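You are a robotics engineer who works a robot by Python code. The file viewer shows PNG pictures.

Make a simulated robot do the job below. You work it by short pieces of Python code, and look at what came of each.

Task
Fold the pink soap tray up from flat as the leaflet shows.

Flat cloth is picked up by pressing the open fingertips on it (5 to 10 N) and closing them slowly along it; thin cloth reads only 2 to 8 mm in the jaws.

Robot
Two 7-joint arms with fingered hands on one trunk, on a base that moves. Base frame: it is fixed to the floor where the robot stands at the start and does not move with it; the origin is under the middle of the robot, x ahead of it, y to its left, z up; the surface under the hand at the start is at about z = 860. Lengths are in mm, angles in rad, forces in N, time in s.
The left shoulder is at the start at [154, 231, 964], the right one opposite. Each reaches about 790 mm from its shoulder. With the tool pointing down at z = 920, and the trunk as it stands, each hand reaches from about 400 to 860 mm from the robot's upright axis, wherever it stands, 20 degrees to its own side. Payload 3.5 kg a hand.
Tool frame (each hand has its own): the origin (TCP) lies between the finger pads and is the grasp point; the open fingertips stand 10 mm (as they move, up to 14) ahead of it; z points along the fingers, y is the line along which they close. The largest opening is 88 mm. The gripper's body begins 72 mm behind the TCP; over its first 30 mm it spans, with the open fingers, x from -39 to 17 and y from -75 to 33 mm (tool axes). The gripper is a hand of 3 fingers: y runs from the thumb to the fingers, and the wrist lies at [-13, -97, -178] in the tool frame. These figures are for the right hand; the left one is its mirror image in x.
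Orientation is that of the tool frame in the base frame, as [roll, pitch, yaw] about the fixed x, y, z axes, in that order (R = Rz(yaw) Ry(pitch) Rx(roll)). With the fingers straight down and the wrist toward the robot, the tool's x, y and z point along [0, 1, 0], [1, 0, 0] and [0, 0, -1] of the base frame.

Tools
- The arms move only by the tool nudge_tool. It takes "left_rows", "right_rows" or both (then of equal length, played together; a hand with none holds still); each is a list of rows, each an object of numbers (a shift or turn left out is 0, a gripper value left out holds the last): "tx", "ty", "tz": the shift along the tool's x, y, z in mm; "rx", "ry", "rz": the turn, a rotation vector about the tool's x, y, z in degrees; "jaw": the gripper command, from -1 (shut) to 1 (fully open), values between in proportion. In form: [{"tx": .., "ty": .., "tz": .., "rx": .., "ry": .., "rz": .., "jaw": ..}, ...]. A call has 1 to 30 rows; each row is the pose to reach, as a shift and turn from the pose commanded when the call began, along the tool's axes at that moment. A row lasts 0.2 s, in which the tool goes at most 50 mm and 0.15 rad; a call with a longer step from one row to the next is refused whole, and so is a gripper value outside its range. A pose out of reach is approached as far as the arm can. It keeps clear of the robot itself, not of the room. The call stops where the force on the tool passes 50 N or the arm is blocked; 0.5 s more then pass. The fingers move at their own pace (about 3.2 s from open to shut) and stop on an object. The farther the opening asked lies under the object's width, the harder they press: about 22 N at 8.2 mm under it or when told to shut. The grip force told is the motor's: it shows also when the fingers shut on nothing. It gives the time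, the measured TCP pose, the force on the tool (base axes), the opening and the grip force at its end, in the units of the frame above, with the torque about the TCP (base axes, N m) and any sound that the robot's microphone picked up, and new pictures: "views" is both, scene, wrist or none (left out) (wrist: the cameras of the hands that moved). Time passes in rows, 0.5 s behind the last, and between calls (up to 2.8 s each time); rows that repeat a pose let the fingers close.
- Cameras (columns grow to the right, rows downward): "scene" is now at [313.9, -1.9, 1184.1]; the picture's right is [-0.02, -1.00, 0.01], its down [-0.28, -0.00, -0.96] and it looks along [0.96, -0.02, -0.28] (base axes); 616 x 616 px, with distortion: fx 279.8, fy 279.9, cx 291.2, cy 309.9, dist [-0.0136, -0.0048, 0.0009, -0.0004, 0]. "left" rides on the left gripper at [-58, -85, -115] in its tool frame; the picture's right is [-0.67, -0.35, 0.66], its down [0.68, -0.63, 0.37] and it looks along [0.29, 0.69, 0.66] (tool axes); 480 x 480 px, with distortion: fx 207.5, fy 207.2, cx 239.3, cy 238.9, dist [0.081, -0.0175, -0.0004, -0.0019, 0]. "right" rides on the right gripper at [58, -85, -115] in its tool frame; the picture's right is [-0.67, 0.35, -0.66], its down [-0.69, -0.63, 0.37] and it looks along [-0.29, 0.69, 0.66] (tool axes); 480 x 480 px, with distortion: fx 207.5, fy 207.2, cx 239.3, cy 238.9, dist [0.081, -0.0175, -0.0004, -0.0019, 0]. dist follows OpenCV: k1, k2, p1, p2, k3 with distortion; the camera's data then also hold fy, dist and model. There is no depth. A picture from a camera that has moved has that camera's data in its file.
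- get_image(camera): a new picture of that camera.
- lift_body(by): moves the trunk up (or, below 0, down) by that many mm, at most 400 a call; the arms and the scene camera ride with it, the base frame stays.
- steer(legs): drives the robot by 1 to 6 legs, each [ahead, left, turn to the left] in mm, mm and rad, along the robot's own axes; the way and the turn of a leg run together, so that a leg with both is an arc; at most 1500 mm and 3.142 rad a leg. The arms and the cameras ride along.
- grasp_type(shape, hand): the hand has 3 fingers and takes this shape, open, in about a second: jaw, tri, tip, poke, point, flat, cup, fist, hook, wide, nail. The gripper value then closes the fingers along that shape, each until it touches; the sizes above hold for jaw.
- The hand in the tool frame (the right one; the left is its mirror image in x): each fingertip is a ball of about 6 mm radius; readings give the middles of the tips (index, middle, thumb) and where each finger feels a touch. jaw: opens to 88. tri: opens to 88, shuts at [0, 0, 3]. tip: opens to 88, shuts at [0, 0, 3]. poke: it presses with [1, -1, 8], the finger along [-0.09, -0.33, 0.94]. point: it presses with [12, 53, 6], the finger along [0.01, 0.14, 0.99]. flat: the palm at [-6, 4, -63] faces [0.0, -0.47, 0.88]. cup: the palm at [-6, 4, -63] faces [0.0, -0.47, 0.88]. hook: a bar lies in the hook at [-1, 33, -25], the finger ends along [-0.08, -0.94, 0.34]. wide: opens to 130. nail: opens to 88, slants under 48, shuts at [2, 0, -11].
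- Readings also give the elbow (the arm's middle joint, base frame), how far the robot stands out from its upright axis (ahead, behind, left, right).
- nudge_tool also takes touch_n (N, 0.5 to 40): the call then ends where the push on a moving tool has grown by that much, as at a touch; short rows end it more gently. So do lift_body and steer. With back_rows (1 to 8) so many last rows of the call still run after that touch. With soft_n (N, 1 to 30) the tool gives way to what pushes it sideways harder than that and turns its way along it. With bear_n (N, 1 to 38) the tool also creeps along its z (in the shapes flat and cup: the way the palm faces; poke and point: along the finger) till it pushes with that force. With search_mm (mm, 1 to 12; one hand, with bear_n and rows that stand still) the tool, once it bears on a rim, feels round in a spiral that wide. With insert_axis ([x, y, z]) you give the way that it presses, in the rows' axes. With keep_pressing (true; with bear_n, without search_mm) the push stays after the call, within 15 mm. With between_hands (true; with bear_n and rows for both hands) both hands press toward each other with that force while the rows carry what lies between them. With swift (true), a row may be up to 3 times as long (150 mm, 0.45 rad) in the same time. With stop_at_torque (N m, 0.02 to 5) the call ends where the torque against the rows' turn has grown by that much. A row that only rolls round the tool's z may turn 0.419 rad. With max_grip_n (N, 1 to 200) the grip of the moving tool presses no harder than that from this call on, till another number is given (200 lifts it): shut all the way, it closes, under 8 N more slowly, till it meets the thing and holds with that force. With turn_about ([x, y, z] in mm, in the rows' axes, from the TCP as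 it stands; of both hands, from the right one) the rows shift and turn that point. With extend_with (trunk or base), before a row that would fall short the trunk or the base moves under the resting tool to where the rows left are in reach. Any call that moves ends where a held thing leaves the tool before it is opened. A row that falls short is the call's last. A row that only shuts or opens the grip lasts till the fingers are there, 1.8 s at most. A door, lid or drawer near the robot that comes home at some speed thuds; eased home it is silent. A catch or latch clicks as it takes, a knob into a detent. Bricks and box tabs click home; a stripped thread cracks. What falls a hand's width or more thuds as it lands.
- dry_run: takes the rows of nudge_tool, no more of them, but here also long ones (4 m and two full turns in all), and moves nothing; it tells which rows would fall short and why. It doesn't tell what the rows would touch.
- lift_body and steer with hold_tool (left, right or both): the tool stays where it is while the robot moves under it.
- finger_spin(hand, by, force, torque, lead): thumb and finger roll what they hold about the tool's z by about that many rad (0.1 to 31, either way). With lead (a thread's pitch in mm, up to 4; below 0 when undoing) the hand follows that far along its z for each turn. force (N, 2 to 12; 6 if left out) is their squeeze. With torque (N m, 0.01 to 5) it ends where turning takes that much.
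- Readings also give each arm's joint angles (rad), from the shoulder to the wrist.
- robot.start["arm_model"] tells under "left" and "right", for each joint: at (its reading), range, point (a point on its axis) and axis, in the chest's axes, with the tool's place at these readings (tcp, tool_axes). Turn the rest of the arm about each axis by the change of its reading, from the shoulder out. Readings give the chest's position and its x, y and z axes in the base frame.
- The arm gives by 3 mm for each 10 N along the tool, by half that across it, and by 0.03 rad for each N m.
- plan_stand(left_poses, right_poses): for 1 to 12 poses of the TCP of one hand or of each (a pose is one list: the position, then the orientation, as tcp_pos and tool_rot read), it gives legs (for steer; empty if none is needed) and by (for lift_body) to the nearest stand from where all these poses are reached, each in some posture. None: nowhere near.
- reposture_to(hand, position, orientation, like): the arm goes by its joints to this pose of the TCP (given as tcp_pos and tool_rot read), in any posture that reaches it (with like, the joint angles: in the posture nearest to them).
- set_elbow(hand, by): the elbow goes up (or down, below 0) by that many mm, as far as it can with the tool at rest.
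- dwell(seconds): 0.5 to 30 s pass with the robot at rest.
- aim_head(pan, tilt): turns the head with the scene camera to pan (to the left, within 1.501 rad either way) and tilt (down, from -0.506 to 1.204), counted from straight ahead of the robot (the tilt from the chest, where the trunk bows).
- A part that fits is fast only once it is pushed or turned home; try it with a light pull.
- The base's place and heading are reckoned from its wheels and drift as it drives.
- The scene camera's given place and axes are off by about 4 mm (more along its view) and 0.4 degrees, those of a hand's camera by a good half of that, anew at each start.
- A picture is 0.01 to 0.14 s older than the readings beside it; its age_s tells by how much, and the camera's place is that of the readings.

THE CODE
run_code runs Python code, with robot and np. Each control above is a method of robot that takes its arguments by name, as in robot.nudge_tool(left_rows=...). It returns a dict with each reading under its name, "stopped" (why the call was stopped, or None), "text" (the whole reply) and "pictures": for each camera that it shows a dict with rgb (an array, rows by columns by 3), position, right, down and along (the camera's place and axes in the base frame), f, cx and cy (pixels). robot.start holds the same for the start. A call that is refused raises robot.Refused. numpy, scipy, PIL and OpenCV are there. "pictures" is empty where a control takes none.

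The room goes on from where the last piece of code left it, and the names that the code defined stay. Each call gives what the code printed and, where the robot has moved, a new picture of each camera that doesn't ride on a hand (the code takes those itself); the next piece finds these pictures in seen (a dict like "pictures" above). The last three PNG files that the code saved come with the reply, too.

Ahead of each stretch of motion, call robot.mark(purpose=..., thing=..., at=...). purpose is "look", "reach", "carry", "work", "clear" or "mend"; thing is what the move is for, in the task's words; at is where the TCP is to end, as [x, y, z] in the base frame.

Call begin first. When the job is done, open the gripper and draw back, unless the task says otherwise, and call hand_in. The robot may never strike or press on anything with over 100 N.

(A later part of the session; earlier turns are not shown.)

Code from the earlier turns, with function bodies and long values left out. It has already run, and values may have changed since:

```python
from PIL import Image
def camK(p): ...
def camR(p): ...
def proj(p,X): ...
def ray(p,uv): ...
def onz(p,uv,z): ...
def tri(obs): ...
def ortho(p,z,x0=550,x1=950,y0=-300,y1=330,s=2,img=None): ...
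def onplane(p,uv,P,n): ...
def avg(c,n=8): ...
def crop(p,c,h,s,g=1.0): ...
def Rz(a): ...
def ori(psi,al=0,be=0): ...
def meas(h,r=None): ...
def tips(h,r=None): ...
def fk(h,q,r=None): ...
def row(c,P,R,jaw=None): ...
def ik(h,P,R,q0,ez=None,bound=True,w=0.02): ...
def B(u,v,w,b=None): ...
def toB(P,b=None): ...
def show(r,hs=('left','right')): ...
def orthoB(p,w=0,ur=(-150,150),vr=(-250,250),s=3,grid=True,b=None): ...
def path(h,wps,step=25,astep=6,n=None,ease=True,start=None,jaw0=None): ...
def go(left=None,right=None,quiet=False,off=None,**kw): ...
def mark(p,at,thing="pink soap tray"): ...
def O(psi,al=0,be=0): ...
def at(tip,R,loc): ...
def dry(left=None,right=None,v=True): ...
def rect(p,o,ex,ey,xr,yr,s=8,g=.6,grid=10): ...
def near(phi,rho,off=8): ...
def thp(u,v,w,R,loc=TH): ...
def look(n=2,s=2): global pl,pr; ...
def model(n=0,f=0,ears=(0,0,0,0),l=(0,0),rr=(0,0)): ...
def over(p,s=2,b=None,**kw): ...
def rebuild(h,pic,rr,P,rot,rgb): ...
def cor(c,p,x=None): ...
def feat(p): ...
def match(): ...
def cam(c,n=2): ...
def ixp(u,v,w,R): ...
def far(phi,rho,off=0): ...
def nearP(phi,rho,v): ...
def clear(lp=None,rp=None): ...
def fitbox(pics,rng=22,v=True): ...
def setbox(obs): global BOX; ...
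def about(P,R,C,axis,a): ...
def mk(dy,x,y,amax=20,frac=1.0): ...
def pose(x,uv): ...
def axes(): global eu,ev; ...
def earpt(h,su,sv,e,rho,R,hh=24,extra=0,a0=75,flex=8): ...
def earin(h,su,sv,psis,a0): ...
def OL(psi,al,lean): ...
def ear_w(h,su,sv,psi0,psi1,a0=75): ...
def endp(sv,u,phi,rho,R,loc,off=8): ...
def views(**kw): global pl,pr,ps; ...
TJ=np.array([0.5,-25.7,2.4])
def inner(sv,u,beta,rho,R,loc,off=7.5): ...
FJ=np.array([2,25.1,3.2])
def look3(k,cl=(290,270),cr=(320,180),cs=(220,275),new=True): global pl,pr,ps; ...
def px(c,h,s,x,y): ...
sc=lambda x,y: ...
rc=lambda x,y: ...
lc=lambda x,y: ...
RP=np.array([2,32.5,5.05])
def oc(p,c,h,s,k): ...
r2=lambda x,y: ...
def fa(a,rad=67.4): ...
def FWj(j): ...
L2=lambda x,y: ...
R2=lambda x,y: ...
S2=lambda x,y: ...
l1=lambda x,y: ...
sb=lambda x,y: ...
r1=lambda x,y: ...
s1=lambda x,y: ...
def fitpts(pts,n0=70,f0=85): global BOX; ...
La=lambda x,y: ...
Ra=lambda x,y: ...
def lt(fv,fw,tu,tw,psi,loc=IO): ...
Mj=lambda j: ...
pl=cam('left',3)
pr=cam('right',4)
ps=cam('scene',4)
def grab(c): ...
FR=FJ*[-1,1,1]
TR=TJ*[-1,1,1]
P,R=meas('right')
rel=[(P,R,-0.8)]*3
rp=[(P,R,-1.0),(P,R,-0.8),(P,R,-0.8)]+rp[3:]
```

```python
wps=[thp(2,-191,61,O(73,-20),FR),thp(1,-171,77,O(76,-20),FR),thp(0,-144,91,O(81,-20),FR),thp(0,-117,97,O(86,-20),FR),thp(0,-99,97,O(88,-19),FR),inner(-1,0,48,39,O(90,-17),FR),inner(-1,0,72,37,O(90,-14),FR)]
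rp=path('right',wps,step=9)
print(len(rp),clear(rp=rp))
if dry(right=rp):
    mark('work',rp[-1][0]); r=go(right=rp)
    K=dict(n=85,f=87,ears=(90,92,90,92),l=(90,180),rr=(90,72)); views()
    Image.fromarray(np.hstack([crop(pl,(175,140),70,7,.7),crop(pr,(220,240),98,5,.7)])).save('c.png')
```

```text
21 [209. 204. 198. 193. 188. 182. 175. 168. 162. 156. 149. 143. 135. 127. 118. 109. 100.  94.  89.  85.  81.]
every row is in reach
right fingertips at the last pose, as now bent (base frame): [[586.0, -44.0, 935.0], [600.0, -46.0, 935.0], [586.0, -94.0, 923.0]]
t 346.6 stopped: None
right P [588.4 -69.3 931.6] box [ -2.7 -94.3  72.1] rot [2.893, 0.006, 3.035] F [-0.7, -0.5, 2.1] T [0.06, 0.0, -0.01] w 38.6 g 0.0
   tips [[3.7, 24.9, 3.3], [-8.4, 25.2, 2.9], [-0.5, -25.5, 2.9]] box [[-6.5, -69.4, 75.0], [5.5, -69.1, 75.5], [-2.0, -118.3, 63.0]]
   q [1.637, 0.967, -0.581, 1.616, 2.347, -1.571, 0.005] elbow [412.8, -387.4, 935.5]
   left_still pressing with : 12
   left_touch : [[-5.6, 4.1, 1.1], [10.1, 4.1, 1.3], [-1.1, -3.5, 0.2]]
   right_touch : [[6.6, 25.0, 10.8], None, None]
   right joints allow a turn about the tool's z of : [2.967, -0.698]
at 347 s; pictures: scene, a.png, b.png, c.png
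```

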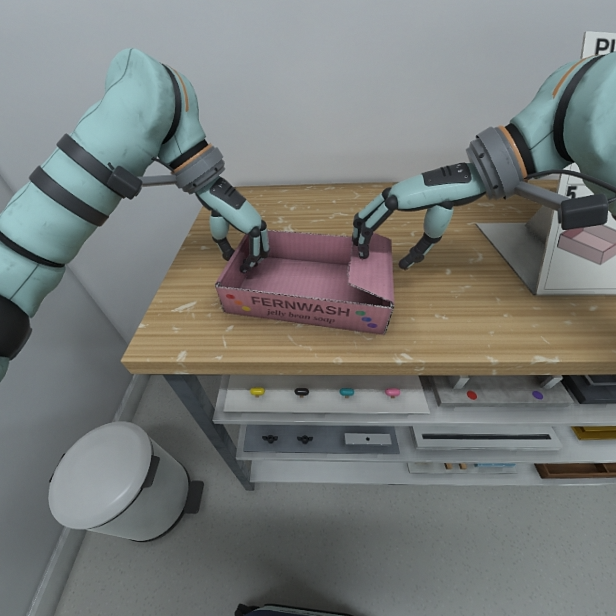

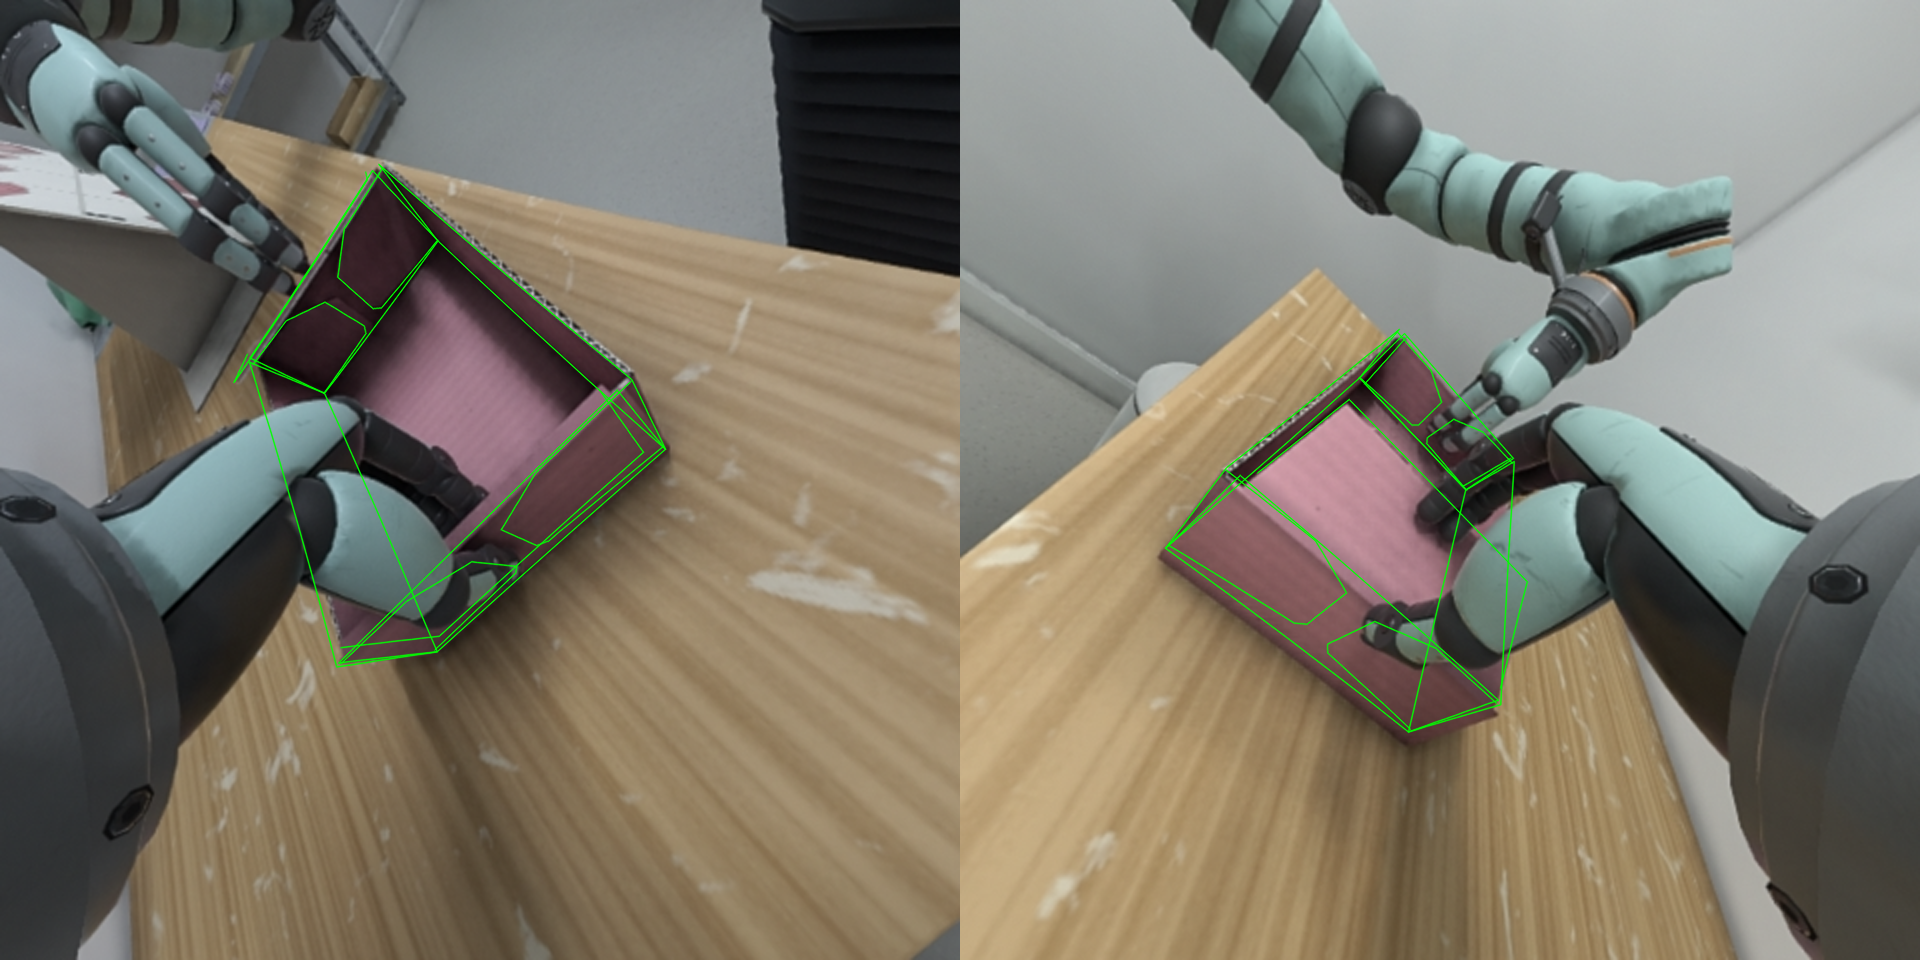

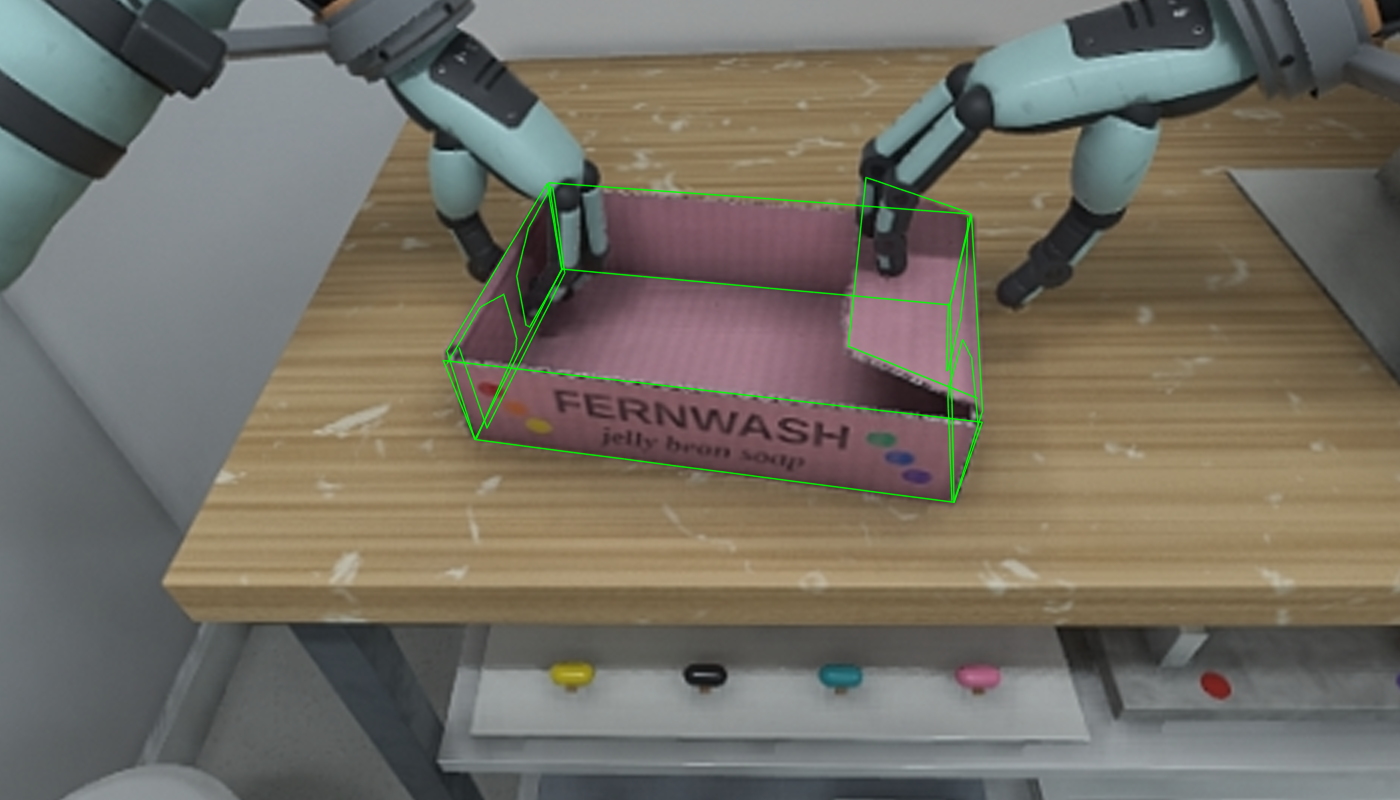

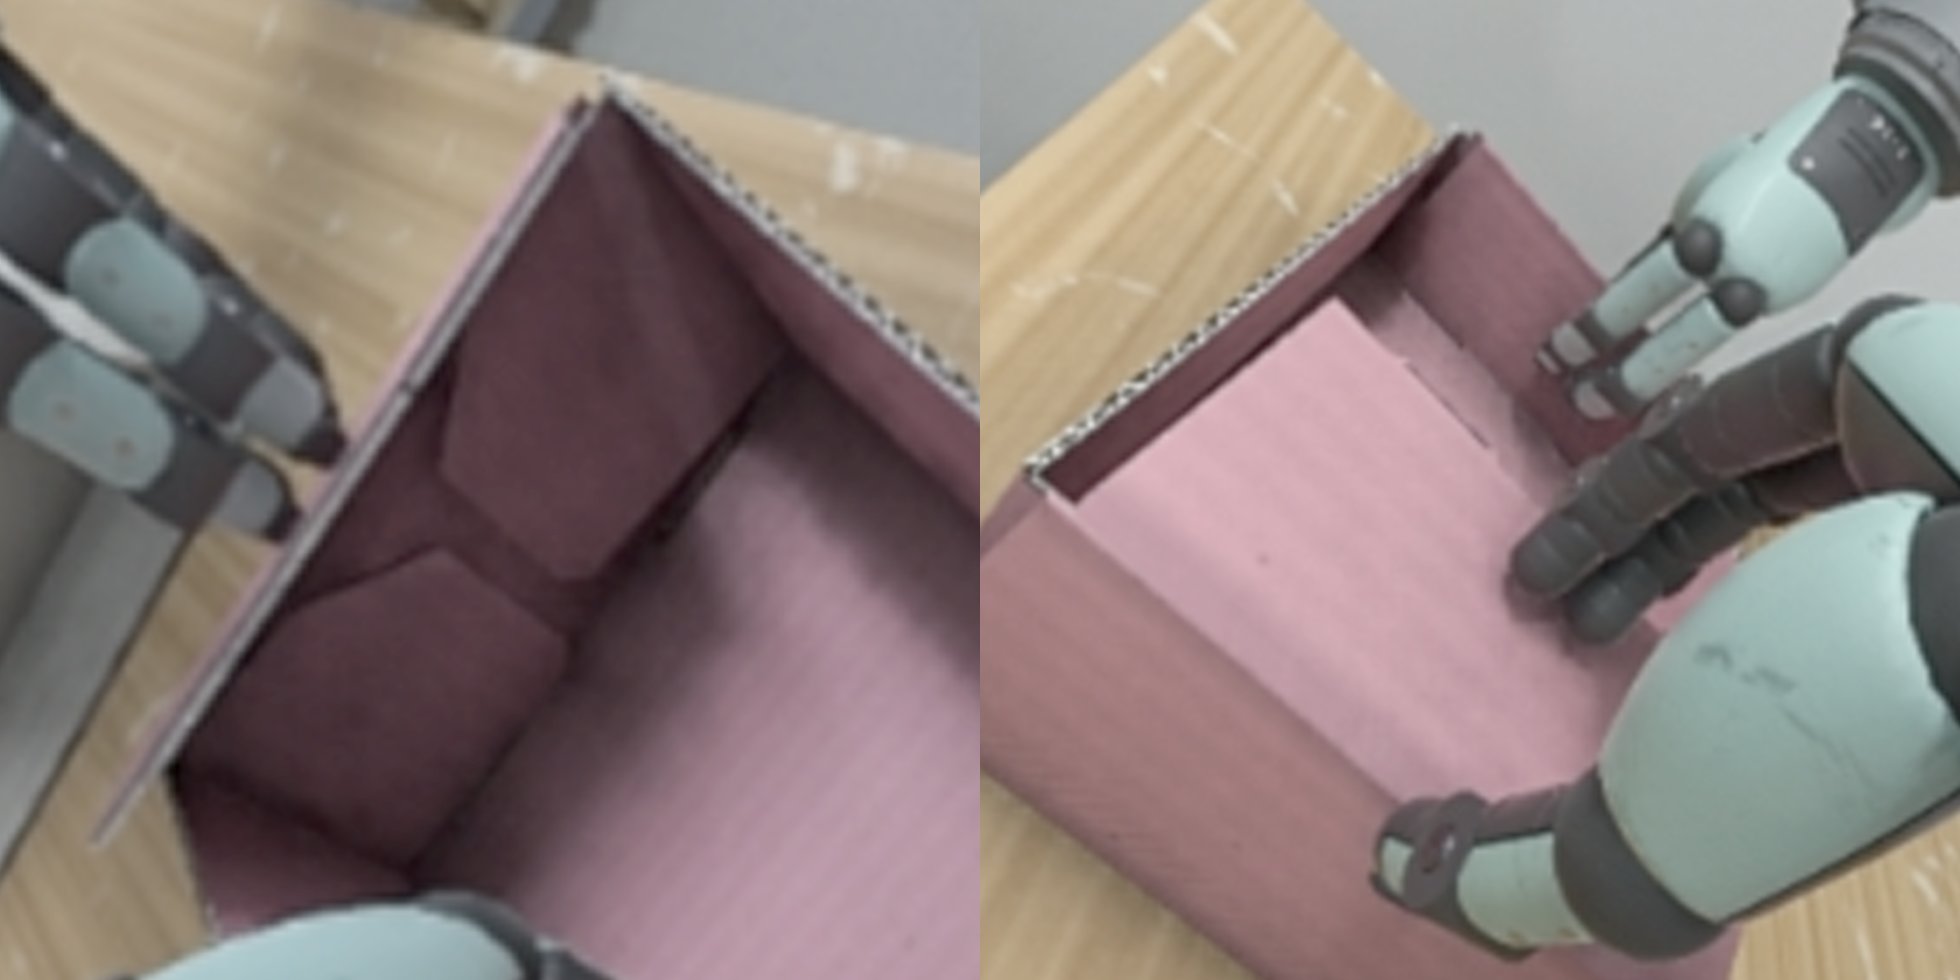

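```python
wps=[thp(0,-66.5,60,O(90,-12),FR),thp(0,-68,44.5,O(90,-5),FR),thp(0,-78.5,29.5,O(90,2),FR)]
rp=path('right',wps,step=7)
P1,R1=rp[-1][:2]; print(toB(P1))
for i in range(1,17):
    x=min(i/7,1); rp.append((P1+(B(-2,-103.7,30.5)-P1)*x,R1,-0.41-0.59*x))
print(len(rp))
if dry(right=rp):
    mark('work',rp[-1][0]); r=go(right=rp); print(r['text'][-250:])
    K['rr']=(90,180); views()
    Image.fromarray(np.hstack([crop(pl,(175,140),70,7,.7),crop(pr,(220,240),98,5,.7)])).save('c.png')
```

```text
[  -2.   -103.47   33.57]
24
every row is in reach
right fingertips at the last pose, as now bent (base frame): [[586.0, -54.0, 886.0], [599.0, -55.0, 886.0], [585.0, -105.0, 888.0]]
t 353.6 stopped: None
right P [587.5 -79.8 889.9] box [  -2.4 -104.8   30.4] rot [-3.103, 0.002, 3.026] F [0.3, -4.5, -0.2] T [0.05, -0.02, -0.04] w 9.3 g 21.6
   tips [[5.5, 7.1, 2.4], [-8.5, 8.5, 2.1], [1.0, -5.9, 1.5]] box [[-7.9, -97.8, 27.7], [6.1, -96.5, 28.0], [-3.4, -110.8, 29.1]]
   q [1.744, 0.953, -0.768, 1.592, 2.33, -1.738, 0.124] elbow [420.3, -374.4, 958.9]
   left_mean force : [-0.29, 1.88, 12.95]
   left_still pressing with : 12
   left_touch : [[-5.5, 4.4, 3.0], [9.1, 4.0, 1.8], [-0.9, -3.0, -0.4]]
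   right_mean force : [-0.09, -0.9, 0.49]
   right_touch : [[6.4, 5.4, 1.3], [-8.8, 4.6, 2.3], [1.7, -1.7, 0.0]]
   right joints allow a turn about the tool's z of : [2.793, -0.698]
-57.0, 398.0]
robot x, y, heading: [1.3, -0.8, -0.002]
stands out: [692.0, 246.0, 425.0, 451.0]
chest position: [95.6, -0.4, 956.1]
chest axes: [[0.9144, 0.0002, -0.4048], [0.0001, 1.0, 0.0006], [0.4048, -0.0006, 0.9144]]
head pan, tilt: [0.098, 0.4]
at 354 s; pictures: scene, a.png, b.png, c.png
```

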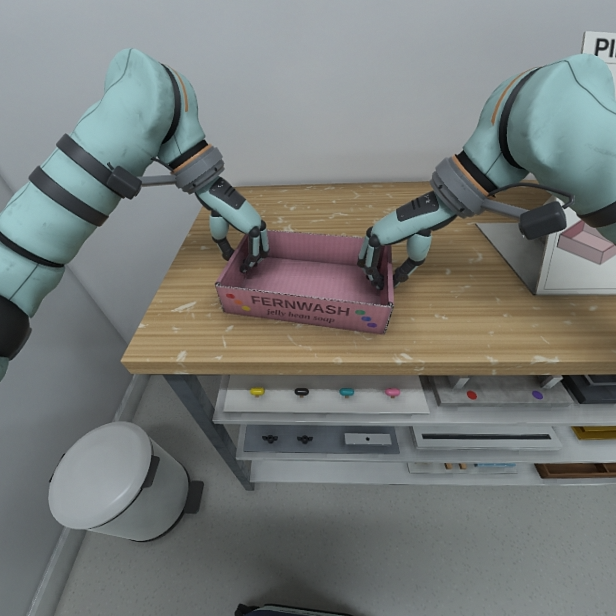

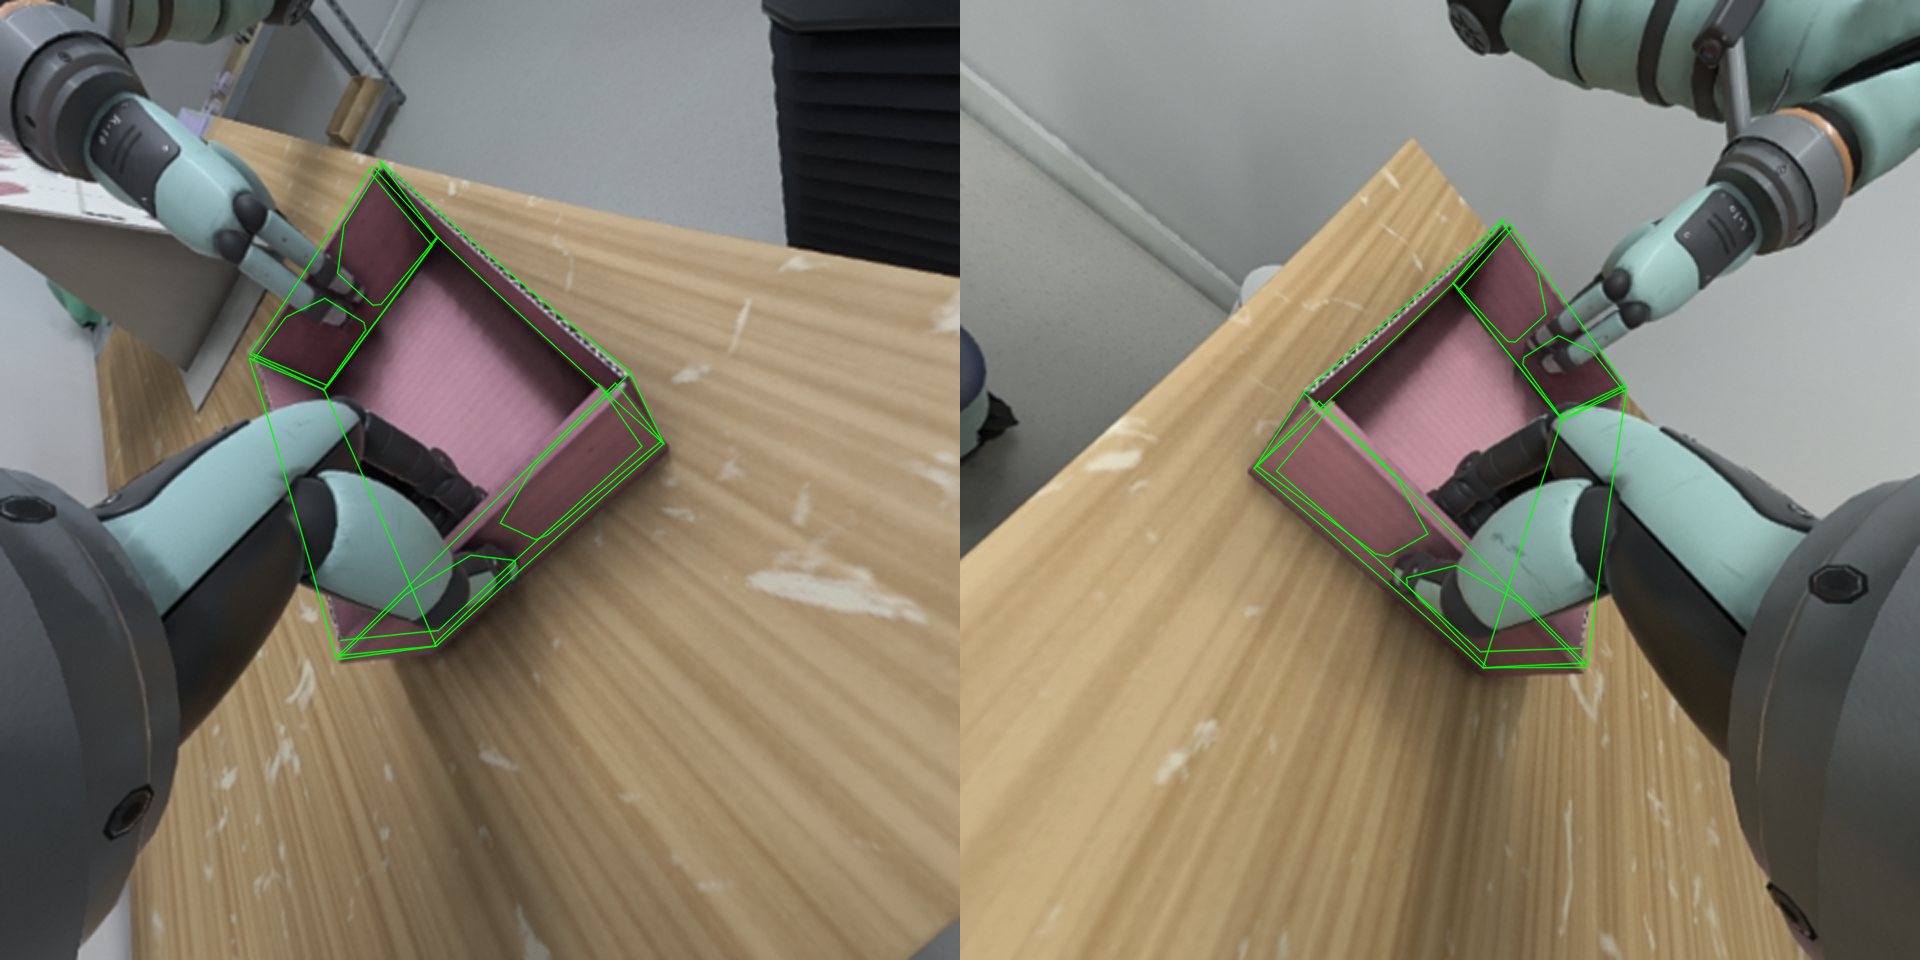

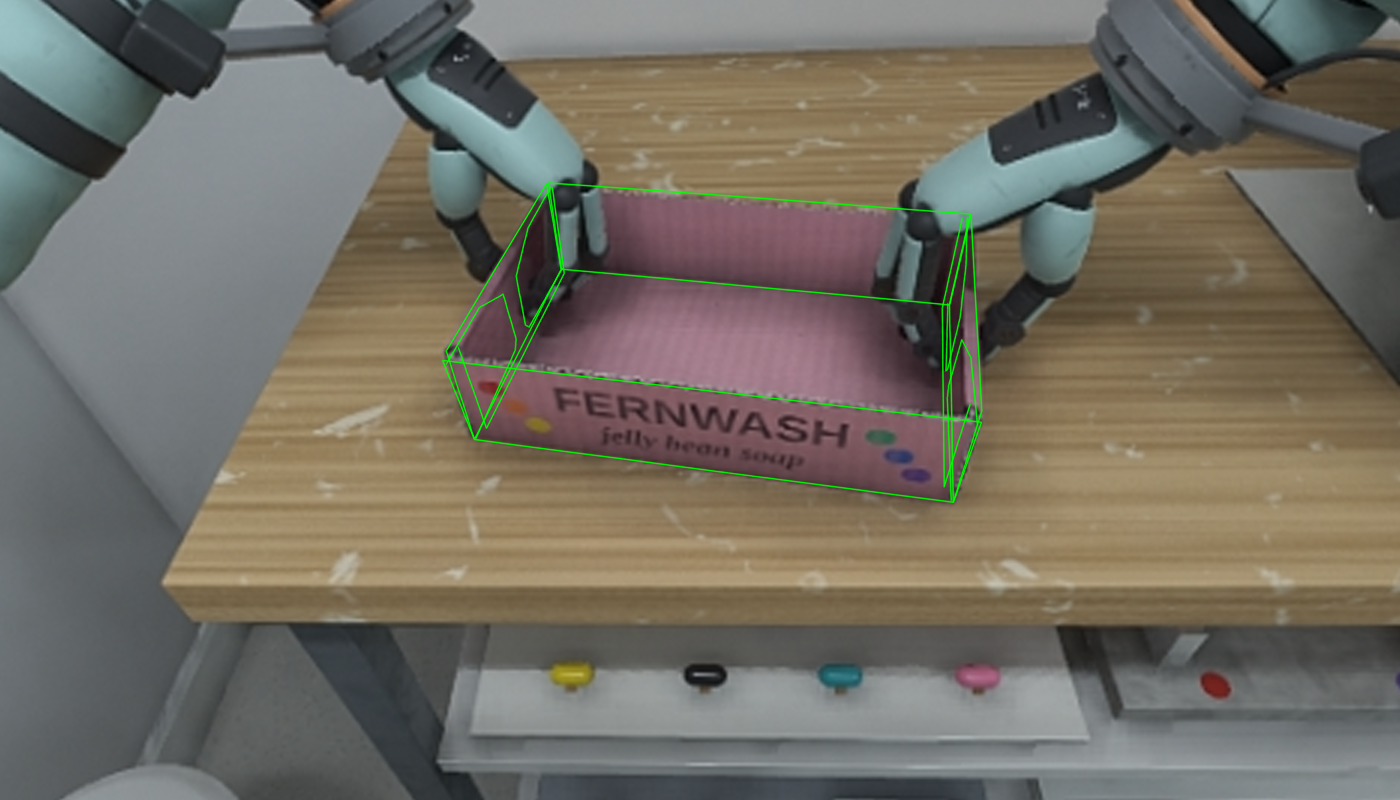

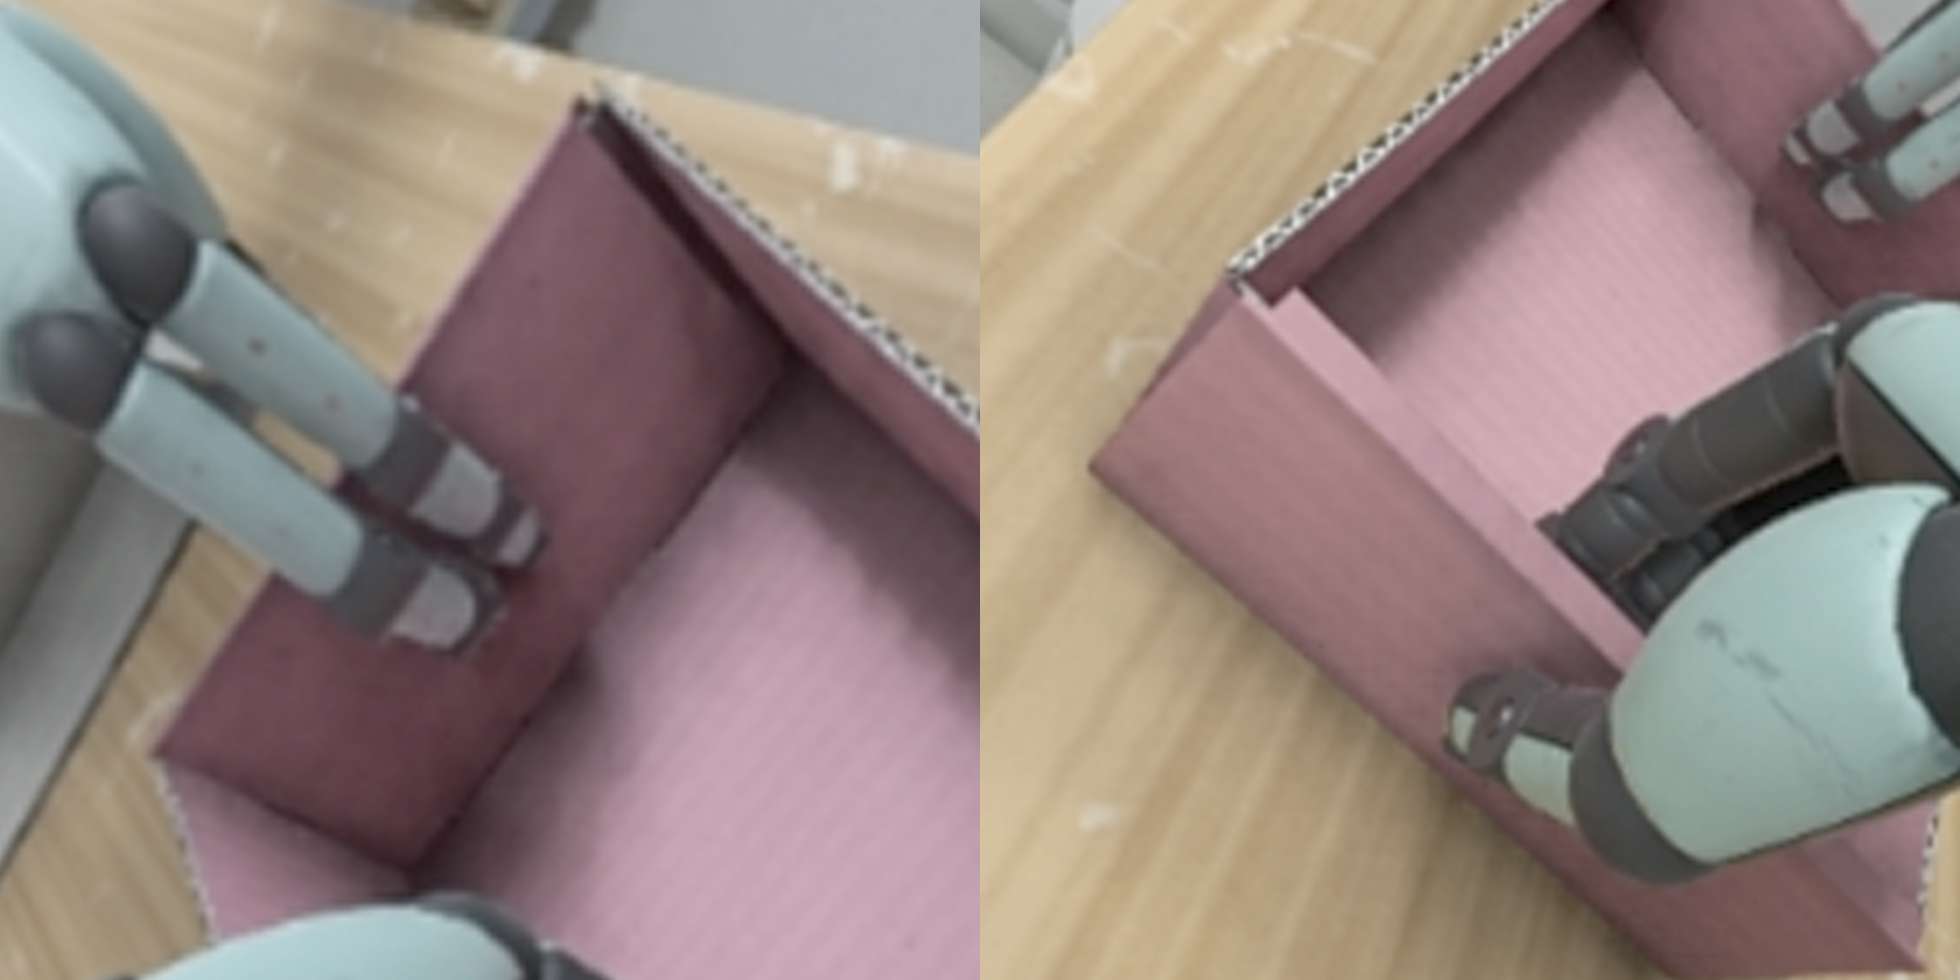

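```python
pr0=cam('right',4); ps0=cam('scene',4); pl0=cam('left',4)
P,R=meas('left'); mark('work',P-[0,0,3])
r=go(left=[(P,R,-0.58)]*4); print([l for l in r['text'].split('\n') if not l.startswith(('left','right','chest','head','trunk','robot','stands'))])
pl=cam('left',4);pr=cam('right',4);ps=cam('scene',4)
Image.fromarray(np.hstack([crop(p,(285,165),45,11,.6) for p in(pr0,pr)])).save('a.png')
Image.fromarray(np.hstack([crop(p,(240,280),35,14,.6) for p in(ps0,ps)])).save('b.png')
Image.fromarray(np.hstack([crop(p,(300,200),35,14,.7) for p in(pl0,pl)])).save('c.png')
```

```text
t 355.5 stopped: None
left P [620.3 127.  885.3] box [  7.  104.3  25.8] rot [-2.97, 0.003, -0.114] F [-0.1, -0.2, 0.2] T [-0.04, 0.01, 0.01] w 17.5 g 0.1
   tips [[-4.4, 14.8, 2.5], [8.1, 14.2, 3.4], [0.1, -15.0, 1.7]] box [[2.6, 90.2, 20.8], [15.1, 90.9, 20.0], [7.2, 119.4, 26.7]]
   q [1.738, 0.843, -0.649, 1.332, 2.489, -2.196, 0.0] elbow [436.4, 348.0, 944.6]
   left_mean force : [-0.13, 0.72, 2.88]
   right_mean force : [-0.01, -1.15, 0.66]
   right_touch : [[6.1, 5.1, 1.8], [-8.2, 4.7, 2.3], [0.7, -1.1, 0.4]]
   left joints allow a turn about the tool's z of : [0.349, -3.142]
['t: 355.5']
at 356 s; pictures: scene, a.png, b.png, c.png
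```

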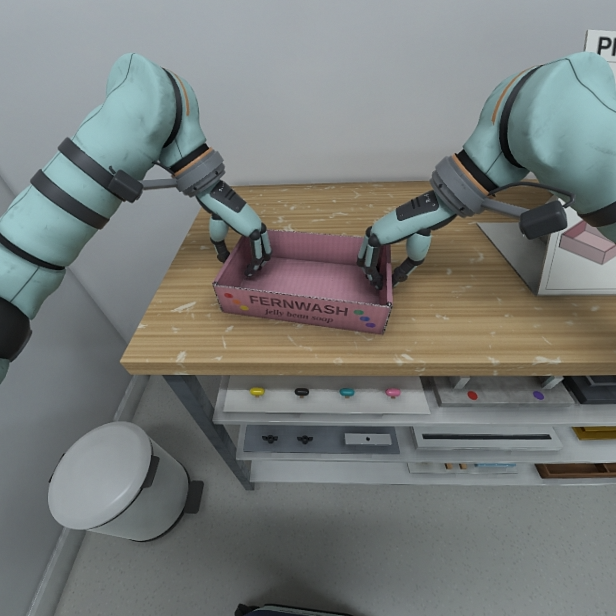

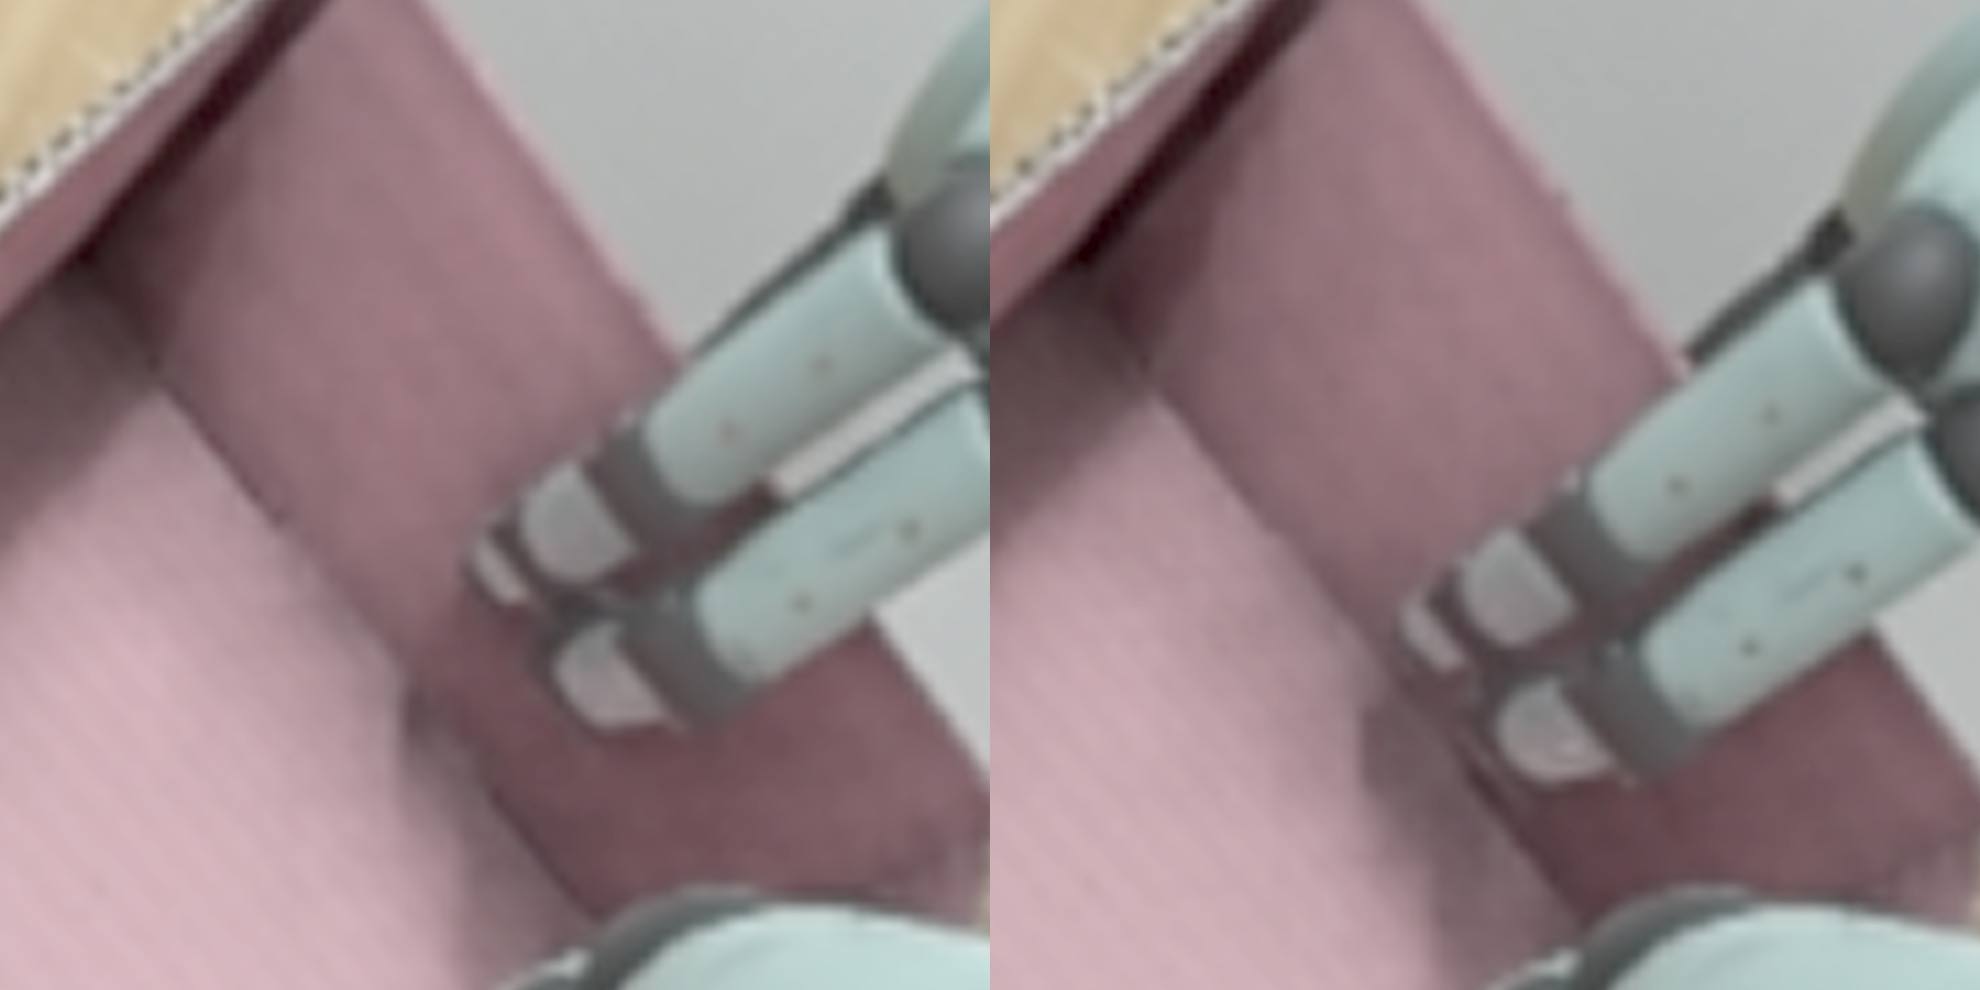

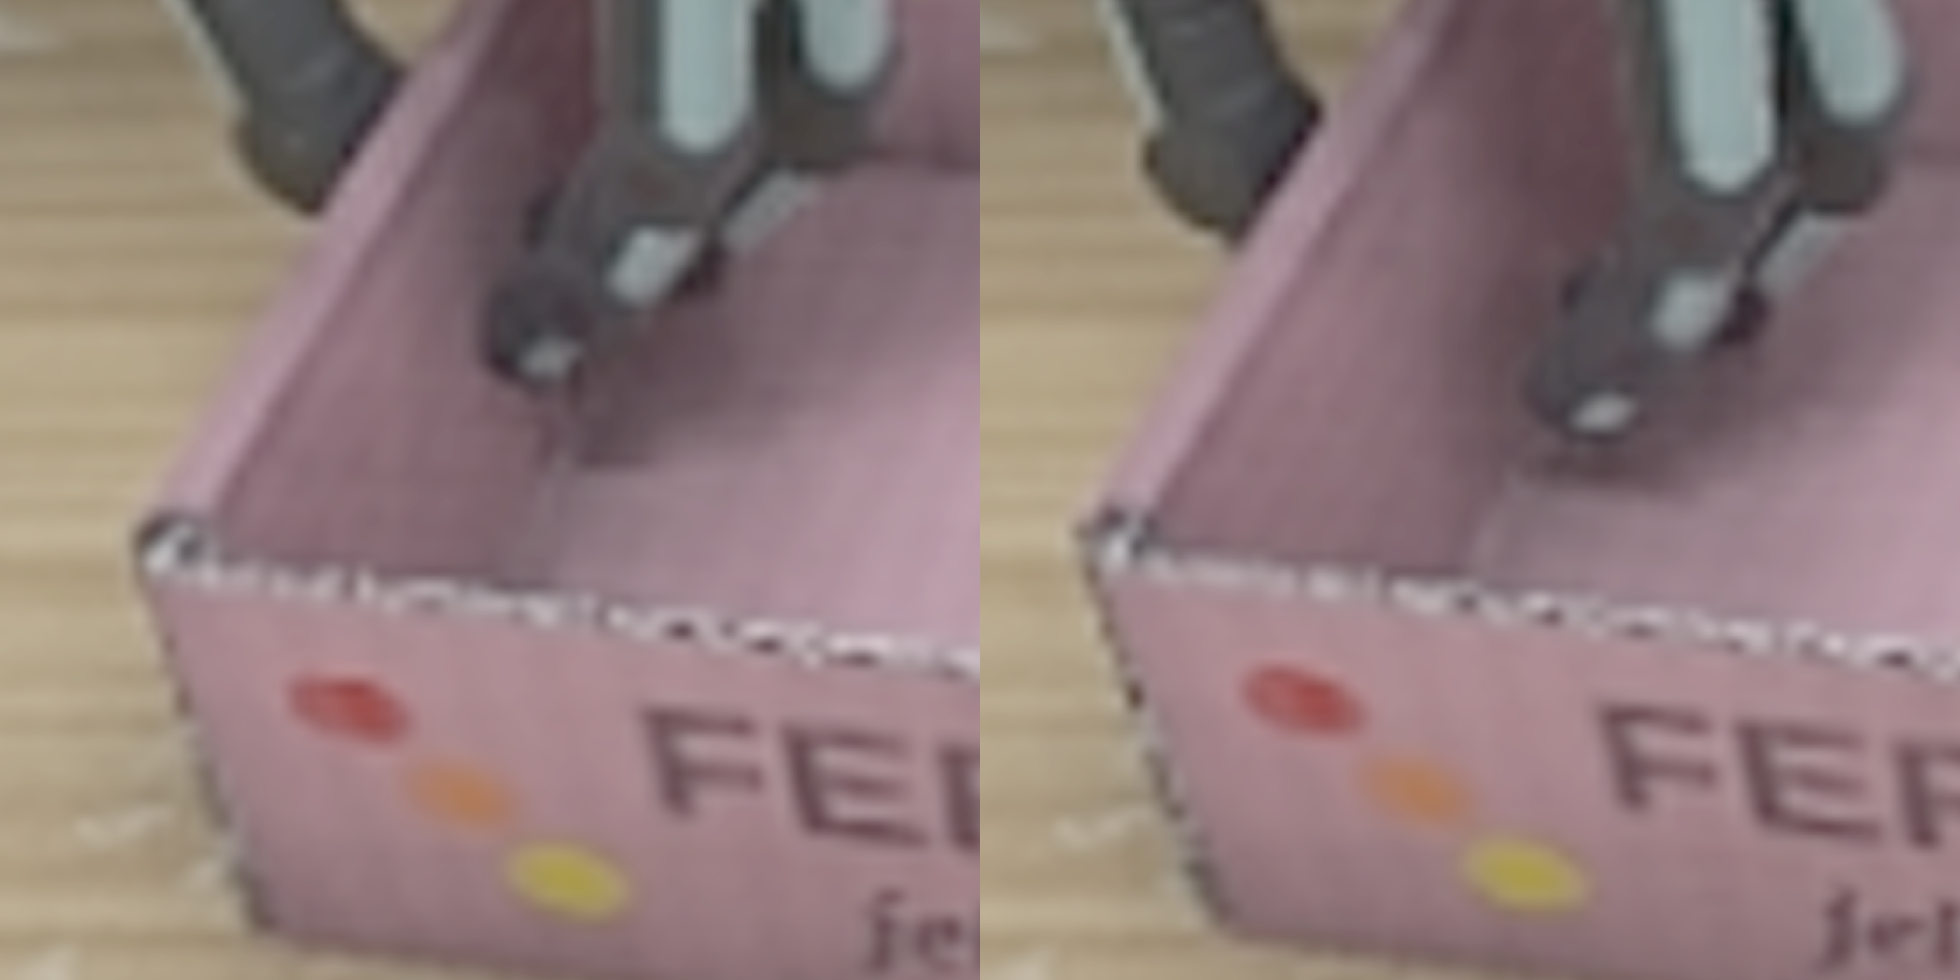

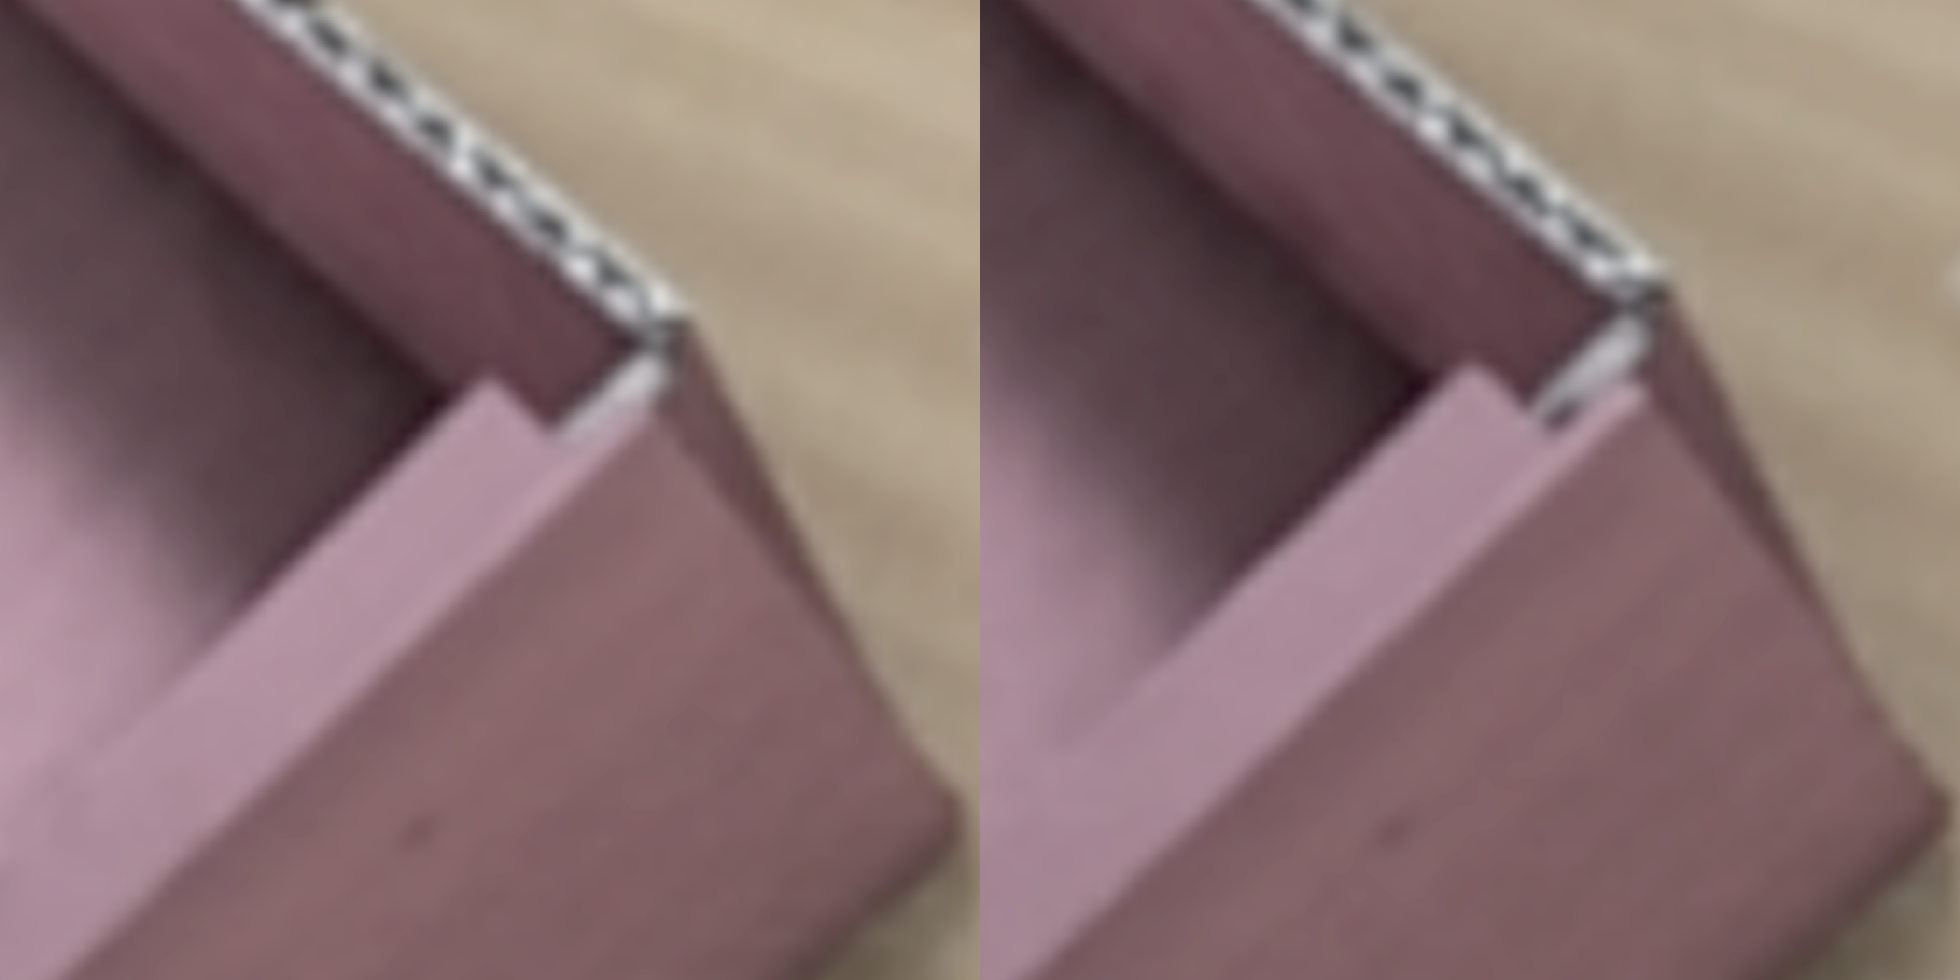

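```python
views()
print(meas('left'),meas('right'))
print(tips('left'),tips('right'))
print(FJ,TJ,FR,TR,RP)
```

```text
(array([620.3, 127. , 885.3]), array([[ 0.99, -0.11,  0.02],
       [-0.11, -0.98,  0.17],
       [-0.  , -0.17, -0.99]])) (array([588.4, -77.9, 891.9]), array([[-0.99,  0.11, -0.  ],
       [ 0.11,  0.99, -0.04],
       [ 0.  , -0.04, -1.  ]]))
[[614.3  113.44 880.32]
 [626.8  112.76 879.5 ]
 [622.12 141.96 886.19]] [[583.73 -70.32 889.23]
 [597.8  -70.51 889.47]
 [587.04 -82.78 891.89]]
[ 2.  25.1  3.2] [  0.5 -25.7   2.4] [-2.  25.1  3.2] [ -0.5 -25.7   2.4] [ 2.   32.5   5.05]
at 356 s; pictures: a.png, b.png
```

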